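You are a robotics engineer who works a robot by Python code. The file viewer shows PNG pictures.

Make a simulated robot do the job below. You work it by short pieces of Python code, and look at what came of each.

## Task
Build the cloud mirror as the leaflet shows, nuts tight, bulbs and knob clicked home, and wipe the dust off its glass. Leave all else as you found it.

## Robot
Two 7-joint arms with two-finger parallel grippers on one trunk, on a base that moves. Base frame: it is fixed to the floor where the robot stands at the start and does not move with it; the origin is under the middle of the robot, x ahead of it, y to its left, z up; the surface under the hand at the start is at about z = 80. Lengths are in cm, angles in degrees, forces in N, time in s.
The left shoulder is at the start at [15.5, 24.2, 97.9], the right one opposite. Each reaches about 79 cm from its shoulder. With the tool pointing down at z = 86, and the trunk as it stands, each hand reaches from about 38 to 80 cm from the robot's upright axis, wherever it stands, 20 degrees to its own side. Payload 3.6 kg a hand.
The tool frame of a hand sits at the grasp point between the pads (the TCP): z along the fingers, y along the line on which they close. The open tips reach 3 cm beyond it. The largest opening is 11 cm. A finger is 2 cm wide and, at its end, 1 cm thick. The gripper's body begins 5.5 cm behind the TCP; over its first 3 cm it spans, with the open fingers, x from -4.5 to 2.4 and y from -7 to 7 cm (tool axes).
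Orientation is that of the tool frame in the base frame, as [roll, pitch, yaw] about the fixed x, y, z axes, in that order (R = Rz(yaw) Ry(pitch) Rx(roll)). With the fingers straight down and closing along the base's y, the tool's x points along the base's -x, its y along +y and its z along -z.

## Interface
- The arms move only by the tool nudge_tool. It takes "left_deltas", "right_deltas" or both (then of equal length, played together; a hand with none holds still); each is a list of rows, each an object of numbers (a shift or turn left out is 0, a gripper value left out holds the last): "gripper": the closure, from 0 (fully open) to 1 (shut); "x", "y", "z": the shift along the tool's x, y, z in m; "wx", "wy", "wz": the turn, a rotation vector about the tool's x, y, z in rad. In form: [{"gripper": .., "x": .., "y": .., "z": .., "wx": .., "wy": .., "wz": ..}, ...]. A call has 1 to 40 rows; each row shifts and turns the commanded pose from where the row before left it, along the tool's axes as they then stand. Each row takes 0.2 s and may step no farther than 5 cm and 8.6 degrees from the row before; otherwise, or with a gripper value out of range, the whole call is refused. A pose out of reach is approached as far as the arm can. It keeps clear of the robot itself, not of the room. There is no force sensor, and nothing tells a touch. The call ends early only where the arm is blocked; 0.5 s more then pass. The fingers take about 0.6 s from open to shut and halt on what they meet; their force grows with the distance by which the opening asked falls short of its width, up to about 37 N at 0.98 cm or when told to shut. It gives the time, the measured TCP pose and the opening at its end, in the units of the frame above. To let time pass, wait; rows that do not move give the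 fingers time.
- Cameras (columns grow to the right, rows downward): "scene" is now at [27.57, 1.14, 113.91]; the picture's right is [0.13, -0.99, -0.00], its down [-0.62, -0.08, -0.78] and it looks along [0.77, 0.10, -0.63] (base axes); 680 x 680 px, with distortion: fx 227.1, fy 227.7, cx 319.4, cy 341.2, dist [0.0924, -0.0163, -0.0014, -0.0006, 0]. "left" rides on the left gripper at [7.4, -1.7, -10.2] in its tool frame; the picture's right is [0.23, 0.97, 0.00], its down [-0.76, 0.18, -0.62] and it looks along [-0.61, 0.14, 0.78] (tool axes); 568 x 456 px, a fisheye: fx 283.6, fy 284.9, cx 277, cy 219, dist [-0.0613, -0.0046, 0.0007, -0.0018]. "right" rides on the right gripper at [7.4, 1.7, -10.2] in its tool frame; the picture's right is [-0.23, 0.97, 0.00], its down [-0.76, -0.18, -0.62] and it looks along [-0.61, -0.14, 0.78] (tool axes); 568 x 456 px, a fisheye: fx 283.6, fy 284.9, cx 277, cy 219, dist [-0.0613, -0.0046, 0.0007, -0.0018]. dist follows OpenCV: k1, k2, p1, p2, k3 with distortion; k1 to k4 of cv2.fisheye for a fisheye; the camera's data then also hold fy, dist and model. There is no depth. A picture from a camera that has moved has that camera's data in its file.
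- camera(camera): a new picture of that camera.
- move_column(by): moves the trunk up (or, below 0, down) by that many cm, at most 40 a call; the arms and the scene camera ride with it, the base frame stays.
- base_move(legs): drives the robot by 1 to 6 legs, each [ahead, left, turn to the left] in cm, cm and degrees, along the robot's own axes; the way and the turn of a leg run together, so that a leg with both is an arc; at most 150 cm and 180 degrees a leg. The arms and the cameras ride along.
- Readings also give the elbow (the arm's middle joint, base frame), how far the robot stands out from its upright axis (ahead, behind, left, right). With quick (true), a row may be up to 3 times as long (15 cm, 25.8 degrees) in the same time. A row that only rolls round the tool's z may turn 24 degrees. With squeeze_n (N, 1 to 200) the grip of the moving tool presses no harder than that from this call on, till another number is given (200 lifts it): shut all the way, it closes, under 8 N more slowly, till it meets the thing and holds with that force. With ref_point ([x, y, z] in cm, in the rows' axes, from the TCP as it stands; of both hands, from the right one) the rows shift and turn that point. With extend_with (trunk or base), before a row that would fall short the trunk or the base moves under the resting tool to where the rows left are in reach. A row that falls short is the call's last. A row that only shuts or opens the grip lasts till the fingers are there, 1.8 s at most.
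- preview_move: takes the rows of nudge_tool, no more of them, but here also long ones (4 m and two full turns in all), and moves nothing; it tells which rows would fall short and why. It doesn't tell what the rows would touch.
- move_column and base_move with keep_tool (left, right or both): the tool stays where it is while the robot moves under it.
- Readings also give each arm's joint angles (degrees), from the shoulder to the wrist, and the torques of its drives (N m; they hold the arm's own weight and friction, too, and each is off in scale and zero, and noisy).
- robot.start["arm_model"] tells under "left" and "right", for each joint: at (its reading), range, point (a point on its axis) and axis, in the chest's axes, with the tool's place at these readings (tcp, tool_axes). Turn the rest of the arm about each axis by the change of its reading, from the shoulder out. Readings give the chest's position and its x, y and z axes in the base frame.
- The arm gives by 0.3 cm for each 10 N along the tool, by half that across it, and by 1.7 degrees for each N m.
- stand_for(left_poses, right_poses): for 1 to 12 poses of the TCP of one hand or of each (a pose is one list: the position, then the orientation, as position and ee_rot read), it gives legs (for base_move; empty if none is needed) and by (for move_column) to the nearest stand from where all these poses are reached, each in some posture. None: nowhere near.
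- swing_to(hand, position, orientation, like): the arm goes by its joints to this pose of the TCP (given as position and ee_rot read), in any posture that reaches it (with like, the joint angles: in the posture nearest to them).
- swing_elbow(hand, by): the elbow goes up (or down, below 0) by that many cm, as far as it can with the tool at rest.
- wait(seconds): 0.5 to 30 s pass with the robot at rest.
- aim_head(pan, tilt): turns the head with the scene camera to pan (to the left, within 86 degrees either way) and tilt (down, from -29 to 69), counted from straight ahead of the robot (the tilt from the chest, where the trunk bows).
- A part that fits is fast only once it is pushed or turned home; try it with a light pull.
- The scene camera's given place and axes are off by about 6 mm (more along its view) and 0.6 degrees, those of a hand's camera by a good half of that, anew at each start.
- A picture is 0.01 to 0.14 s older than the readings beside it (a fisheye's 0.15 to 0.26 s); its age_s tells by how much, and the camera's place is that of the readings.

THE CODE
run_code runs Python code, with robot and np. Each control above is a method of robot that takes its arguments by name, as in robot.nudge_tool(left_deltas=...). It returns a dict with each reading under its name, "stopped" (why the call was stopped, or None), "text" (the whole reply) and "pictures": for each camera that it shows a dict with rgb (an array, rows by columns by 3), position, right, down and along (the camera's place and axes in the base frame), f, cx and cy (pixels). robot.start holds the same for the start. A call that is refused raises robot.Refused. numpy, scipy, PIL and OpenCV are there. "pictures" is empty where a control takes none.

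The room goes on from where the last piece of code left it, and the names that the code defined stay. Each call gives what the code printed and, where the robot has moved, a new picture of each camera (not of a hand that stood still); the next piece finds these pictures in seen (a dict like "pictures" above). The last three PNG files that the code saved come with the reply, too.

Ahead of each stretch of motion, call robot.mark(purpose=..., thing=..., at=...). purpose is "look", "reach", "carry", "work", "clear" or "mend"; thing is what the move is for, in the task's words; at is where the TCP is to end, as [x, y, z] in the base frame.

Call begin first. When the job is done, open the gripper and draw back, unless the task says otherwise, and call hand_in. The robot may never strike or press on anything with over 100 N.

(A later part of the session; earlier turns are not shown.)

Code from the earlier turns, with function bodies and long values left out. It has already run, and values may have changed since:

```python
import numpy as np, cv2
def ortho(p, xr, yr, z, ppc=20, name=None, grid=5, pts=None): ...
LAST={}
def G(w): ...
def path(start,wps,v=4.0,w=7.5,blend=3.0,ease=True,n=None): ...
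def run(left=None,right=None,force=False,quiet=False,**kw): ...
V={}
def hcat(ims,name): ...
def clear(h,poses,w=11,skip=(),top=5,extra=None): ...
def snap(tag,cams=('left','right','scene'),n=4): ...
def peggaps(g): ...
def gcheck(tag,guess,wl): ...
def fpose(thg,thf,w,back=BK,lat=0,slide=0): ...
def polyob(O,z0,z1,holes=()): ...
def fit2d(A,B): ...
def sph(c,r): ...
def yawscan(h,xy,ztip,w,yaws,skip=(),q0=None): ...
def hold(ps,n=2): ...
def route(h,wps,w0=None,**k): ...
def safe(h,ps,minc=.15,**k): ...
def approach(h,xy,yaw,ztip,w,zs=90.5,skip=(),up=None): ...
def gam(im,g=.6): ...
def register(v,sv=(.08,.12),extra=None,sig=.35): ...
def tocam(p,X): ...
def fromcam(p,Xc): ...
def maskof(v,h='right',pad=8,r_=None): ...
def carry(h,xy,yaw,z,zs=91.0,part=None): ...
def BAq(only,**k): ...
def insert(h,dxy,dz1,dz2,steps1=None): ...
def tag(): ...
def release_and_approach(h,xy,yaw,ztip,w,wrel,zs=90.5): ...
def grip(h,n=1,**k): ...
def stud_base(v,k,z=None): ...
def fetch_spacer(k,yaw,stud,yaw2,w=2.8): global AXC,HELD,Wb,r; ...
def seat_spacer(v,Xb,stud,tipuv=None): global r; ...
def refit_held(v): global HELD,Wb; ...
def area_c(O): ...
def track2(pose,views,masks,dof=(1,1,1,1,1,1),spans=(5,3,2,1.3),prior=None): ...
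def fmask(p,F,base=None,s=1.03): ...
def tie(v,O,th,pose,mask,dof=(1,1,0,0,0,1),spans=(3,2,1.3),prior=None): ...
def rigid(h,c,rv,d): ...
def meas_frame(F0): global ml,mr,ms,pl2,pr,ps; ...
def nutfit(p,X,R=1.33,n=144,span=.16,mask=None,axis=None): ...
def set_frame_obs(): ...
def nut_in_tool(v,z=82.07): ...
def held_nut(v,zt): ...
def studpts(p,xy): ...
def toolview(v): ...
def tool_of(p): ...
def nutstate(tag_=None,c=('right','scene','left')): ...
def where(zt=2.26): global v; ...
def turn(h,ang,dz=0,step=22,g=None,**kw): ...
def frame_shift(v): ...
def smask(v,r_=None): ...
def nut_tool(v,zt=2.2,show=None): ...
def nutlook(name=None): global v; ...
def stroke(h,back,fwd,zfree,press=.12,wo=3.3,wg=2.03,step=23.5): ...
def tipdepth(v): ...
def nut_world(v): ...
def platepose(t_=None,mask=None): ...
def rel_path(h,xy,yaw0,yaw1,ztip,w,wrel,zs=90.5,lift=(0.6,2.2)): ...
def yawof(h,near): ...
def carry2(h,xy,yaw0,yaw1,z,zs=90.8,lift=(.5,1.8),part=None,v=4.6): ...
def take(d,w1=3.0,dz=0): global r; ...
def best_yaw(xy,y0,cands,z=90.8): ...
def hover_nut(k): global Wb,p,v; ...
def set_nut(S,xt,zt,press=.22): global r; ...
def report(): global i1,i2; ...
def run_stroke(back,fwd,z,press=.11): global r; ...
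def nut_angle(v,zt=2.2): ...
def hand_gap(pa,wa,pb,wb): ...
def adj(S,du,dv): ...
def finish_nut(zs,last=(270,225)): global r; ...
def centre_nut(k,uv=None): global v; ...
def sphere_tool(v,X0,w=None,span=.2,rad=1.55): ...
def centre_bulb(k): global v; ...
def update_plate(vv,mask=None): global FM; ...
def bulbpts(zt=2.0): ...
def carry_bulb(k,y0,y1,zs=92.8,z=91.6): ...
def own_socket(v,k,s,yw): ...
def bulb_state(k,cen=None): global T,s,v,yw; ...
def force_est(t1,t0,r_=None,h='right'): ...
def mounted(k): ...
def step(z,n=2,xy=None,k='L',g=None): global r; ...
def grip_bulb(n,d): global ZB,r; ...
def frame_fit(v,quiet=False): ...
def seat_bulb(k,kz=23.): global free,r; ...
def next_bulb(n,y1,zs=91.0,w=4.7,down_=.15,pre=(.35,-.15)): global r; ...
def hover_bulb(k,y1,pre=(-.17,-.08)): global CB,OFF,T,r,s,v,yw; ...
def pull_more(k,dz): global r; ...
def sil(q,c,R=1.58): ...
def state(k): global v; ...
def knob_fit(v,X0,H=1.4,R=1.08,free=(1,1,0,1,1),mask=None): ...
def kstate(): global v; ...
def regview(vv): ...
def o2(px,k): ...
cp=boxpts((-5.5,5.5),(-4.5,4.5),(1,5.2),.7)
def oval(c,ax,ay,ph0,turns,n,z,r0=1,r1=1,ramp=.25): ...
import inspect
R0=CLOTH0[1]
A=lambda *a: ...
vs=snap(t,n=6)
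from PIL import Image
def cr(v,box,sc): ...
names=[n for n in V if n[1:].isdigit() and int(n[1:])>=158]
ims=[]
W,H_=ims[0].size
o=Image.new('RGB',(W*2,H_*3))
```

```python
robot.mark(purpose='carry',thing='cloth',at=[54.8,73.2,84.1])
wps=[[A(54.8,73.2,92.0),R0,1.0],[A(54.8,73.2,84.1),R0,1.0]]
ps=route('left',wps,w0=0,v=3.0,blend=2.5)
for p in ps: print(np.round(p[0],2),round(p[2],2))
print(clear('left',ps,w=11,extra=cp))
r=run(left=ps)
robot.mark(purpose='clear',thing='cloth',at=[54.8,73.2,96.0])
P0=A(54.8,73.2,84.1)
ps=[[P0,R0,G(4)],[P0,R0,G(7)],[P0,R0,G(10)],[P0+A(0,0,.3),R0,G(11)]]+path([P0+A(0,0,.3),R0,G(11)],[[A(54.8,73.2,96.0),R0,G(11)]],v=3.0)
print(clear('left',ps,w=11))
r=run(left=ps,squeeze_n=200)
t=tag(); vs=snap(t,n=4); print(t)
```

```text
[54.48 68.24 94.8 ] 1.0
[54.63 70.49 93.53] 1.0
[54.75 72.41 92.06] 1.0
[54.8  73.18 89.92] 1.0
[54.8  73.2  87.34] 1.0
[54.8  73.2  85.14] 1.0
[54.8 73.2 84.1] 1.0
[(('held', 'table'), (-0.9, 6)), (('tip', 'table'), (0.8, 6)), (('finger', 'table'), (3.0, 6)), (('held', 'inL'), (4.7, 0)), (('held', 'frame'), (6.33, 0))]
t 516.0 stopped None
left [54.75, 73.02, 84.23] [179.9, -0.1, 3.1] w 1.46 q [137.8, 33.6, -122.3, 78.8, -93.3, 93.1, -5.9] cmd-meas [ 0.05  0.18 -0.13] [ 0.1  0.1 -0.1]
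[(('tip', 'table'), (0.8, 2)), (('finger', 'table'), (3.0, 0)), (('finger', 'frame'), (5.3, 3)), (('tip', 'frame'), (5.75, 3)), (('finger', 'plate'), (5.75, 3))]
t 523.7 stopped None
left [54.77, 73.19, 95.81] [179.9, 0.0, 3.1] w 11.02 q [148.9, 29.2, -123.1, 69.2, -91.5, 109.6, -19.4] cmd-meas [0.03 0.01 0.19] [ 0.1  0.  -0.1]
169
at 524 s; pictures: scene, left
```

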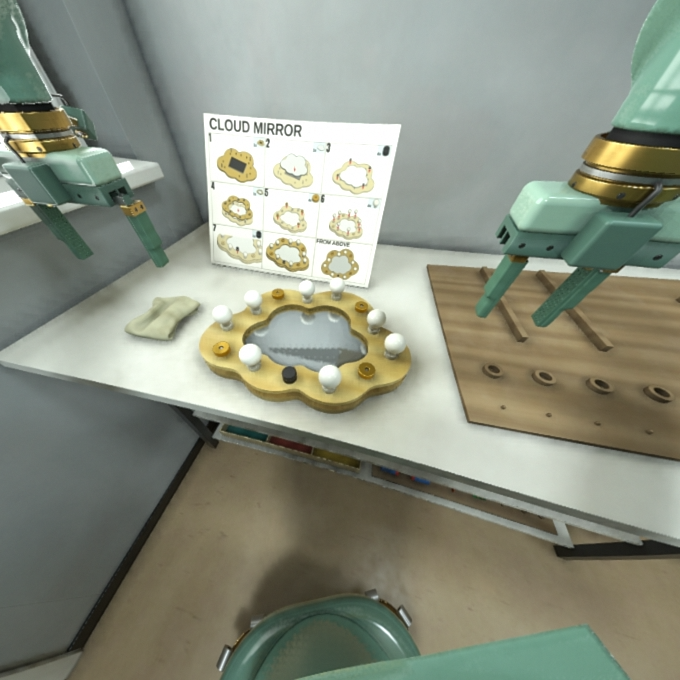

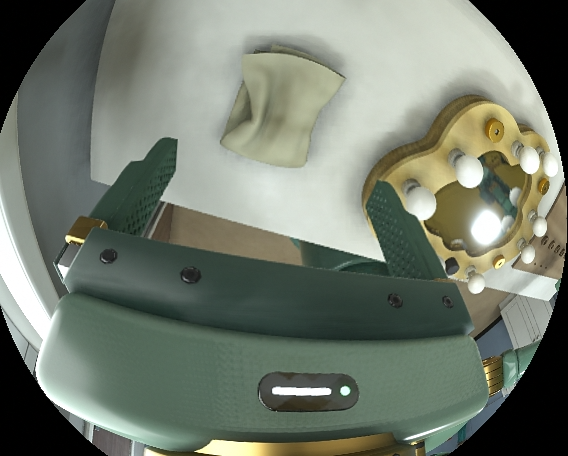

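```python
ims=[]
for n in ['L160','L169']:
    im=ortho(V[n],(44,66),(62,84),81.0,ppc=22)
    if not isinstance(im,Image.Image): im=Image.fromarray(im)
    ims.append(im)
hcat(ims,'cloth.png')
cr(V['S169'],(195,105,415,425),4).save('fin.png')
print([ (n,np.round(V[n]['position'],0)) for n in V if n[0] in 'LR' and V[n]['position'][0]>66][:20])
```

```text
[('R4', array([ 67., -52.,  88.])), ('R5', array([ 69., -51.,  87.])), ('R6', array([ 69., -51.,  87.])), ('R7', array([ 72., -25.,  98.])), ('R8', array([ 69., -31., 101.])), ('L7', array([72.,  9., 99.])), ('L12', array([66., 60., 90.])), ('L13', array([66., 60., 88.])), ('R17', array([ 70.,  54., 100.])), ('R18', array([70., 54., 95.])), ('R116', array([ 70.,  43., 102.])), ('R117', array([70., 43., 99.])), ('R118', array([70., 43., 99.])), ('R119', array([70., 43., 99.])), ('R120', array([70., 43., 99.])), ('R121', array([70., 43., 99.])), ('R124', array([ 72.,  37., 102.])), ('R125', array([72., 37., 99.])), ('R126', array([72., 37., 99.])), ('R127', array([72., 37., 98.]))]
at 524 s; pictures: cloth.png, fin.png
```

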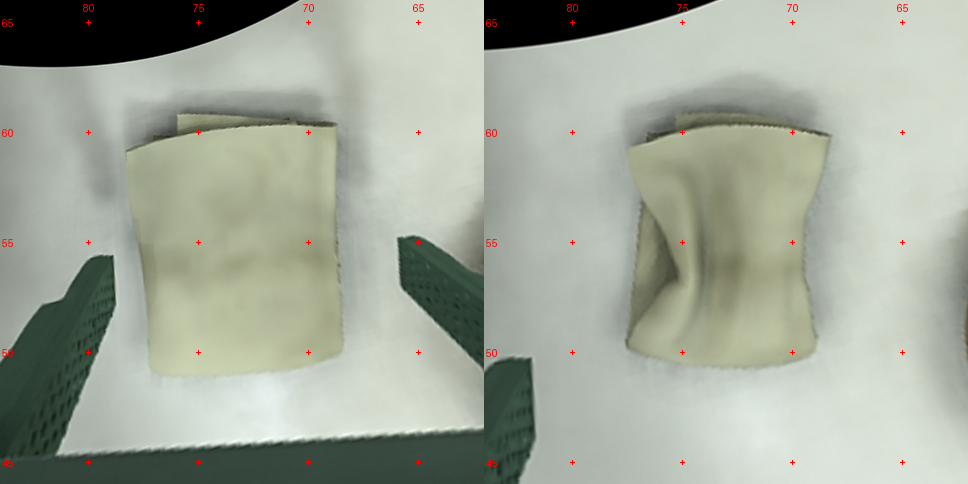

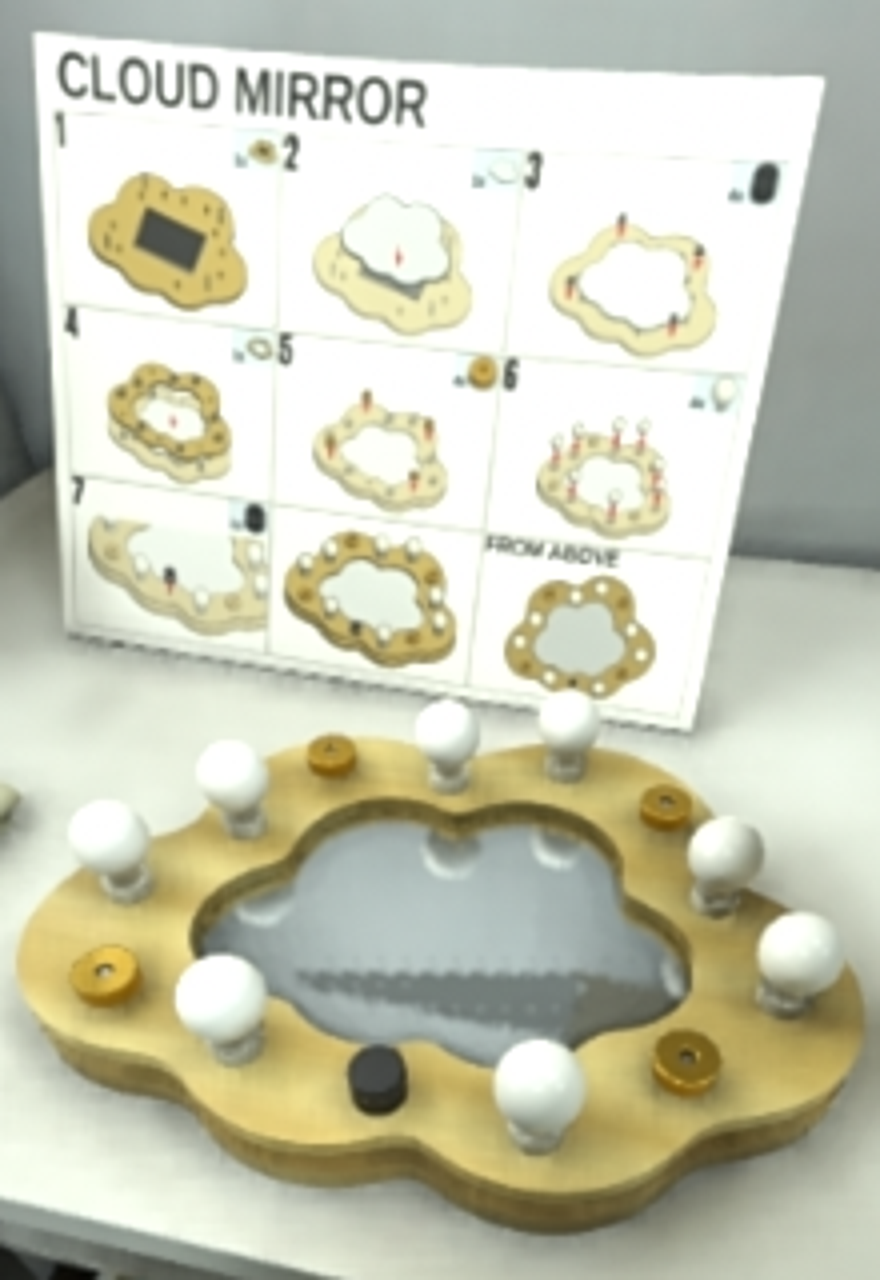

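```python
a=cr(V['R160'],(0,60,220,290),3); b=cr(V['R169'],(0,60,220,290),3)
hcat([a,b],'r_cmp.png')
ims=[]
for n in ['S160','S169']:
    im=ortho(V[n],(36,72),(22,66),86.5,ppc=14)
    if not isinstance(im,Image.Image): im=Image.fromarray(im)
    ims.append(im)
hcat(ims,'s_cmp.png')
print(V['R160']['position'],V['R169']['position'])
print({k:v for k,v in LAST.items() if 'position' in k or 'grip' in k})
```

```text
[ 58.9   14.7  106.28] [ 58.95  14.75 106.23]
{'left_position': [54.77, 73.19, 95.81], 'left_grip_width': 11.02, 'right_position': [51.74, 17.24, 95.98], 'right_grip_width': 4.97, 'chest position': [13.06, 33.81, 98.43]}
at 524 s; pictures: r_cmp.png, s_cmp.png
```

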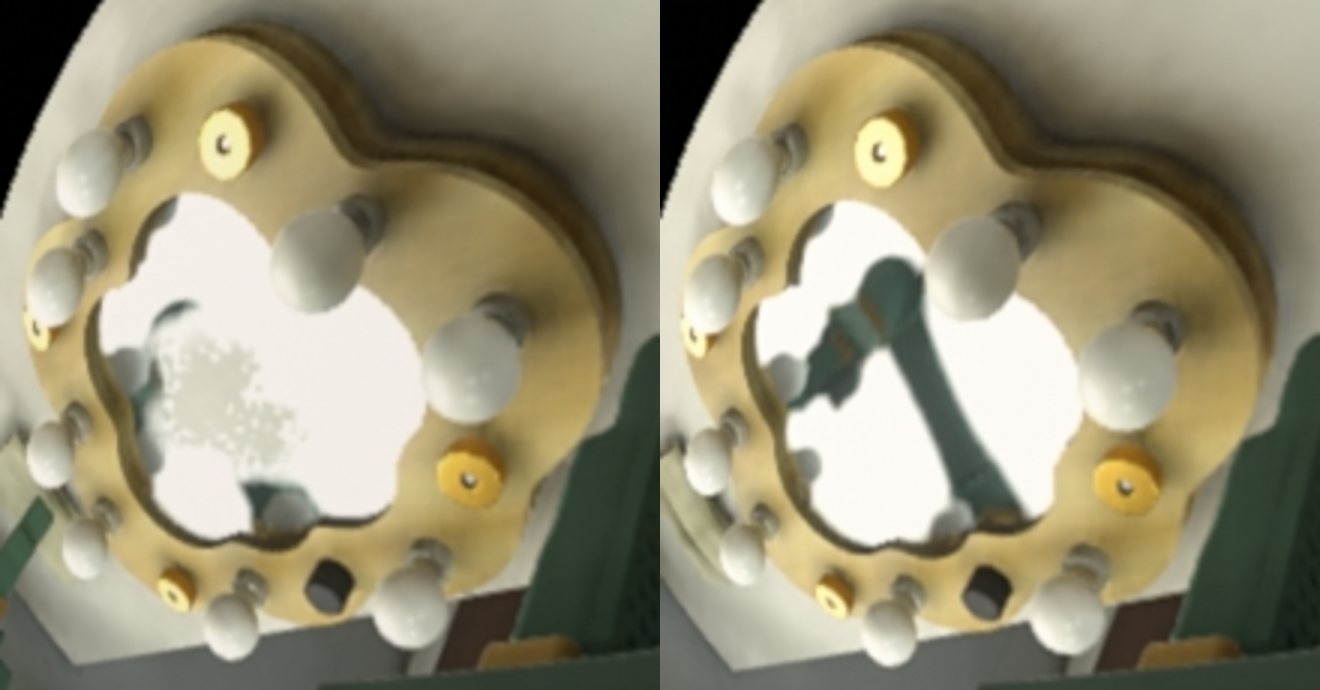

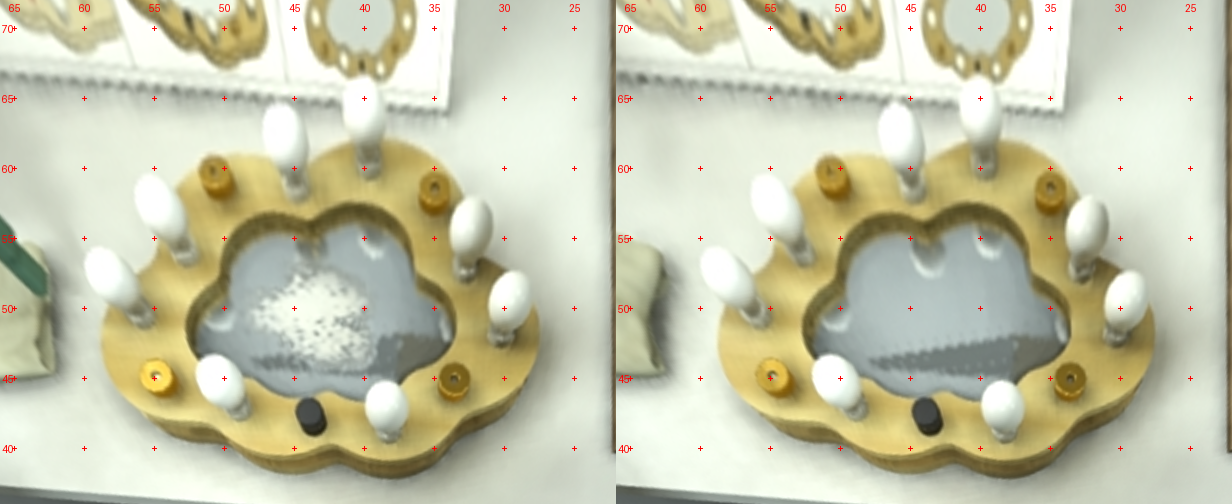

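Request:
hand_in()

```text
Handed in.
```

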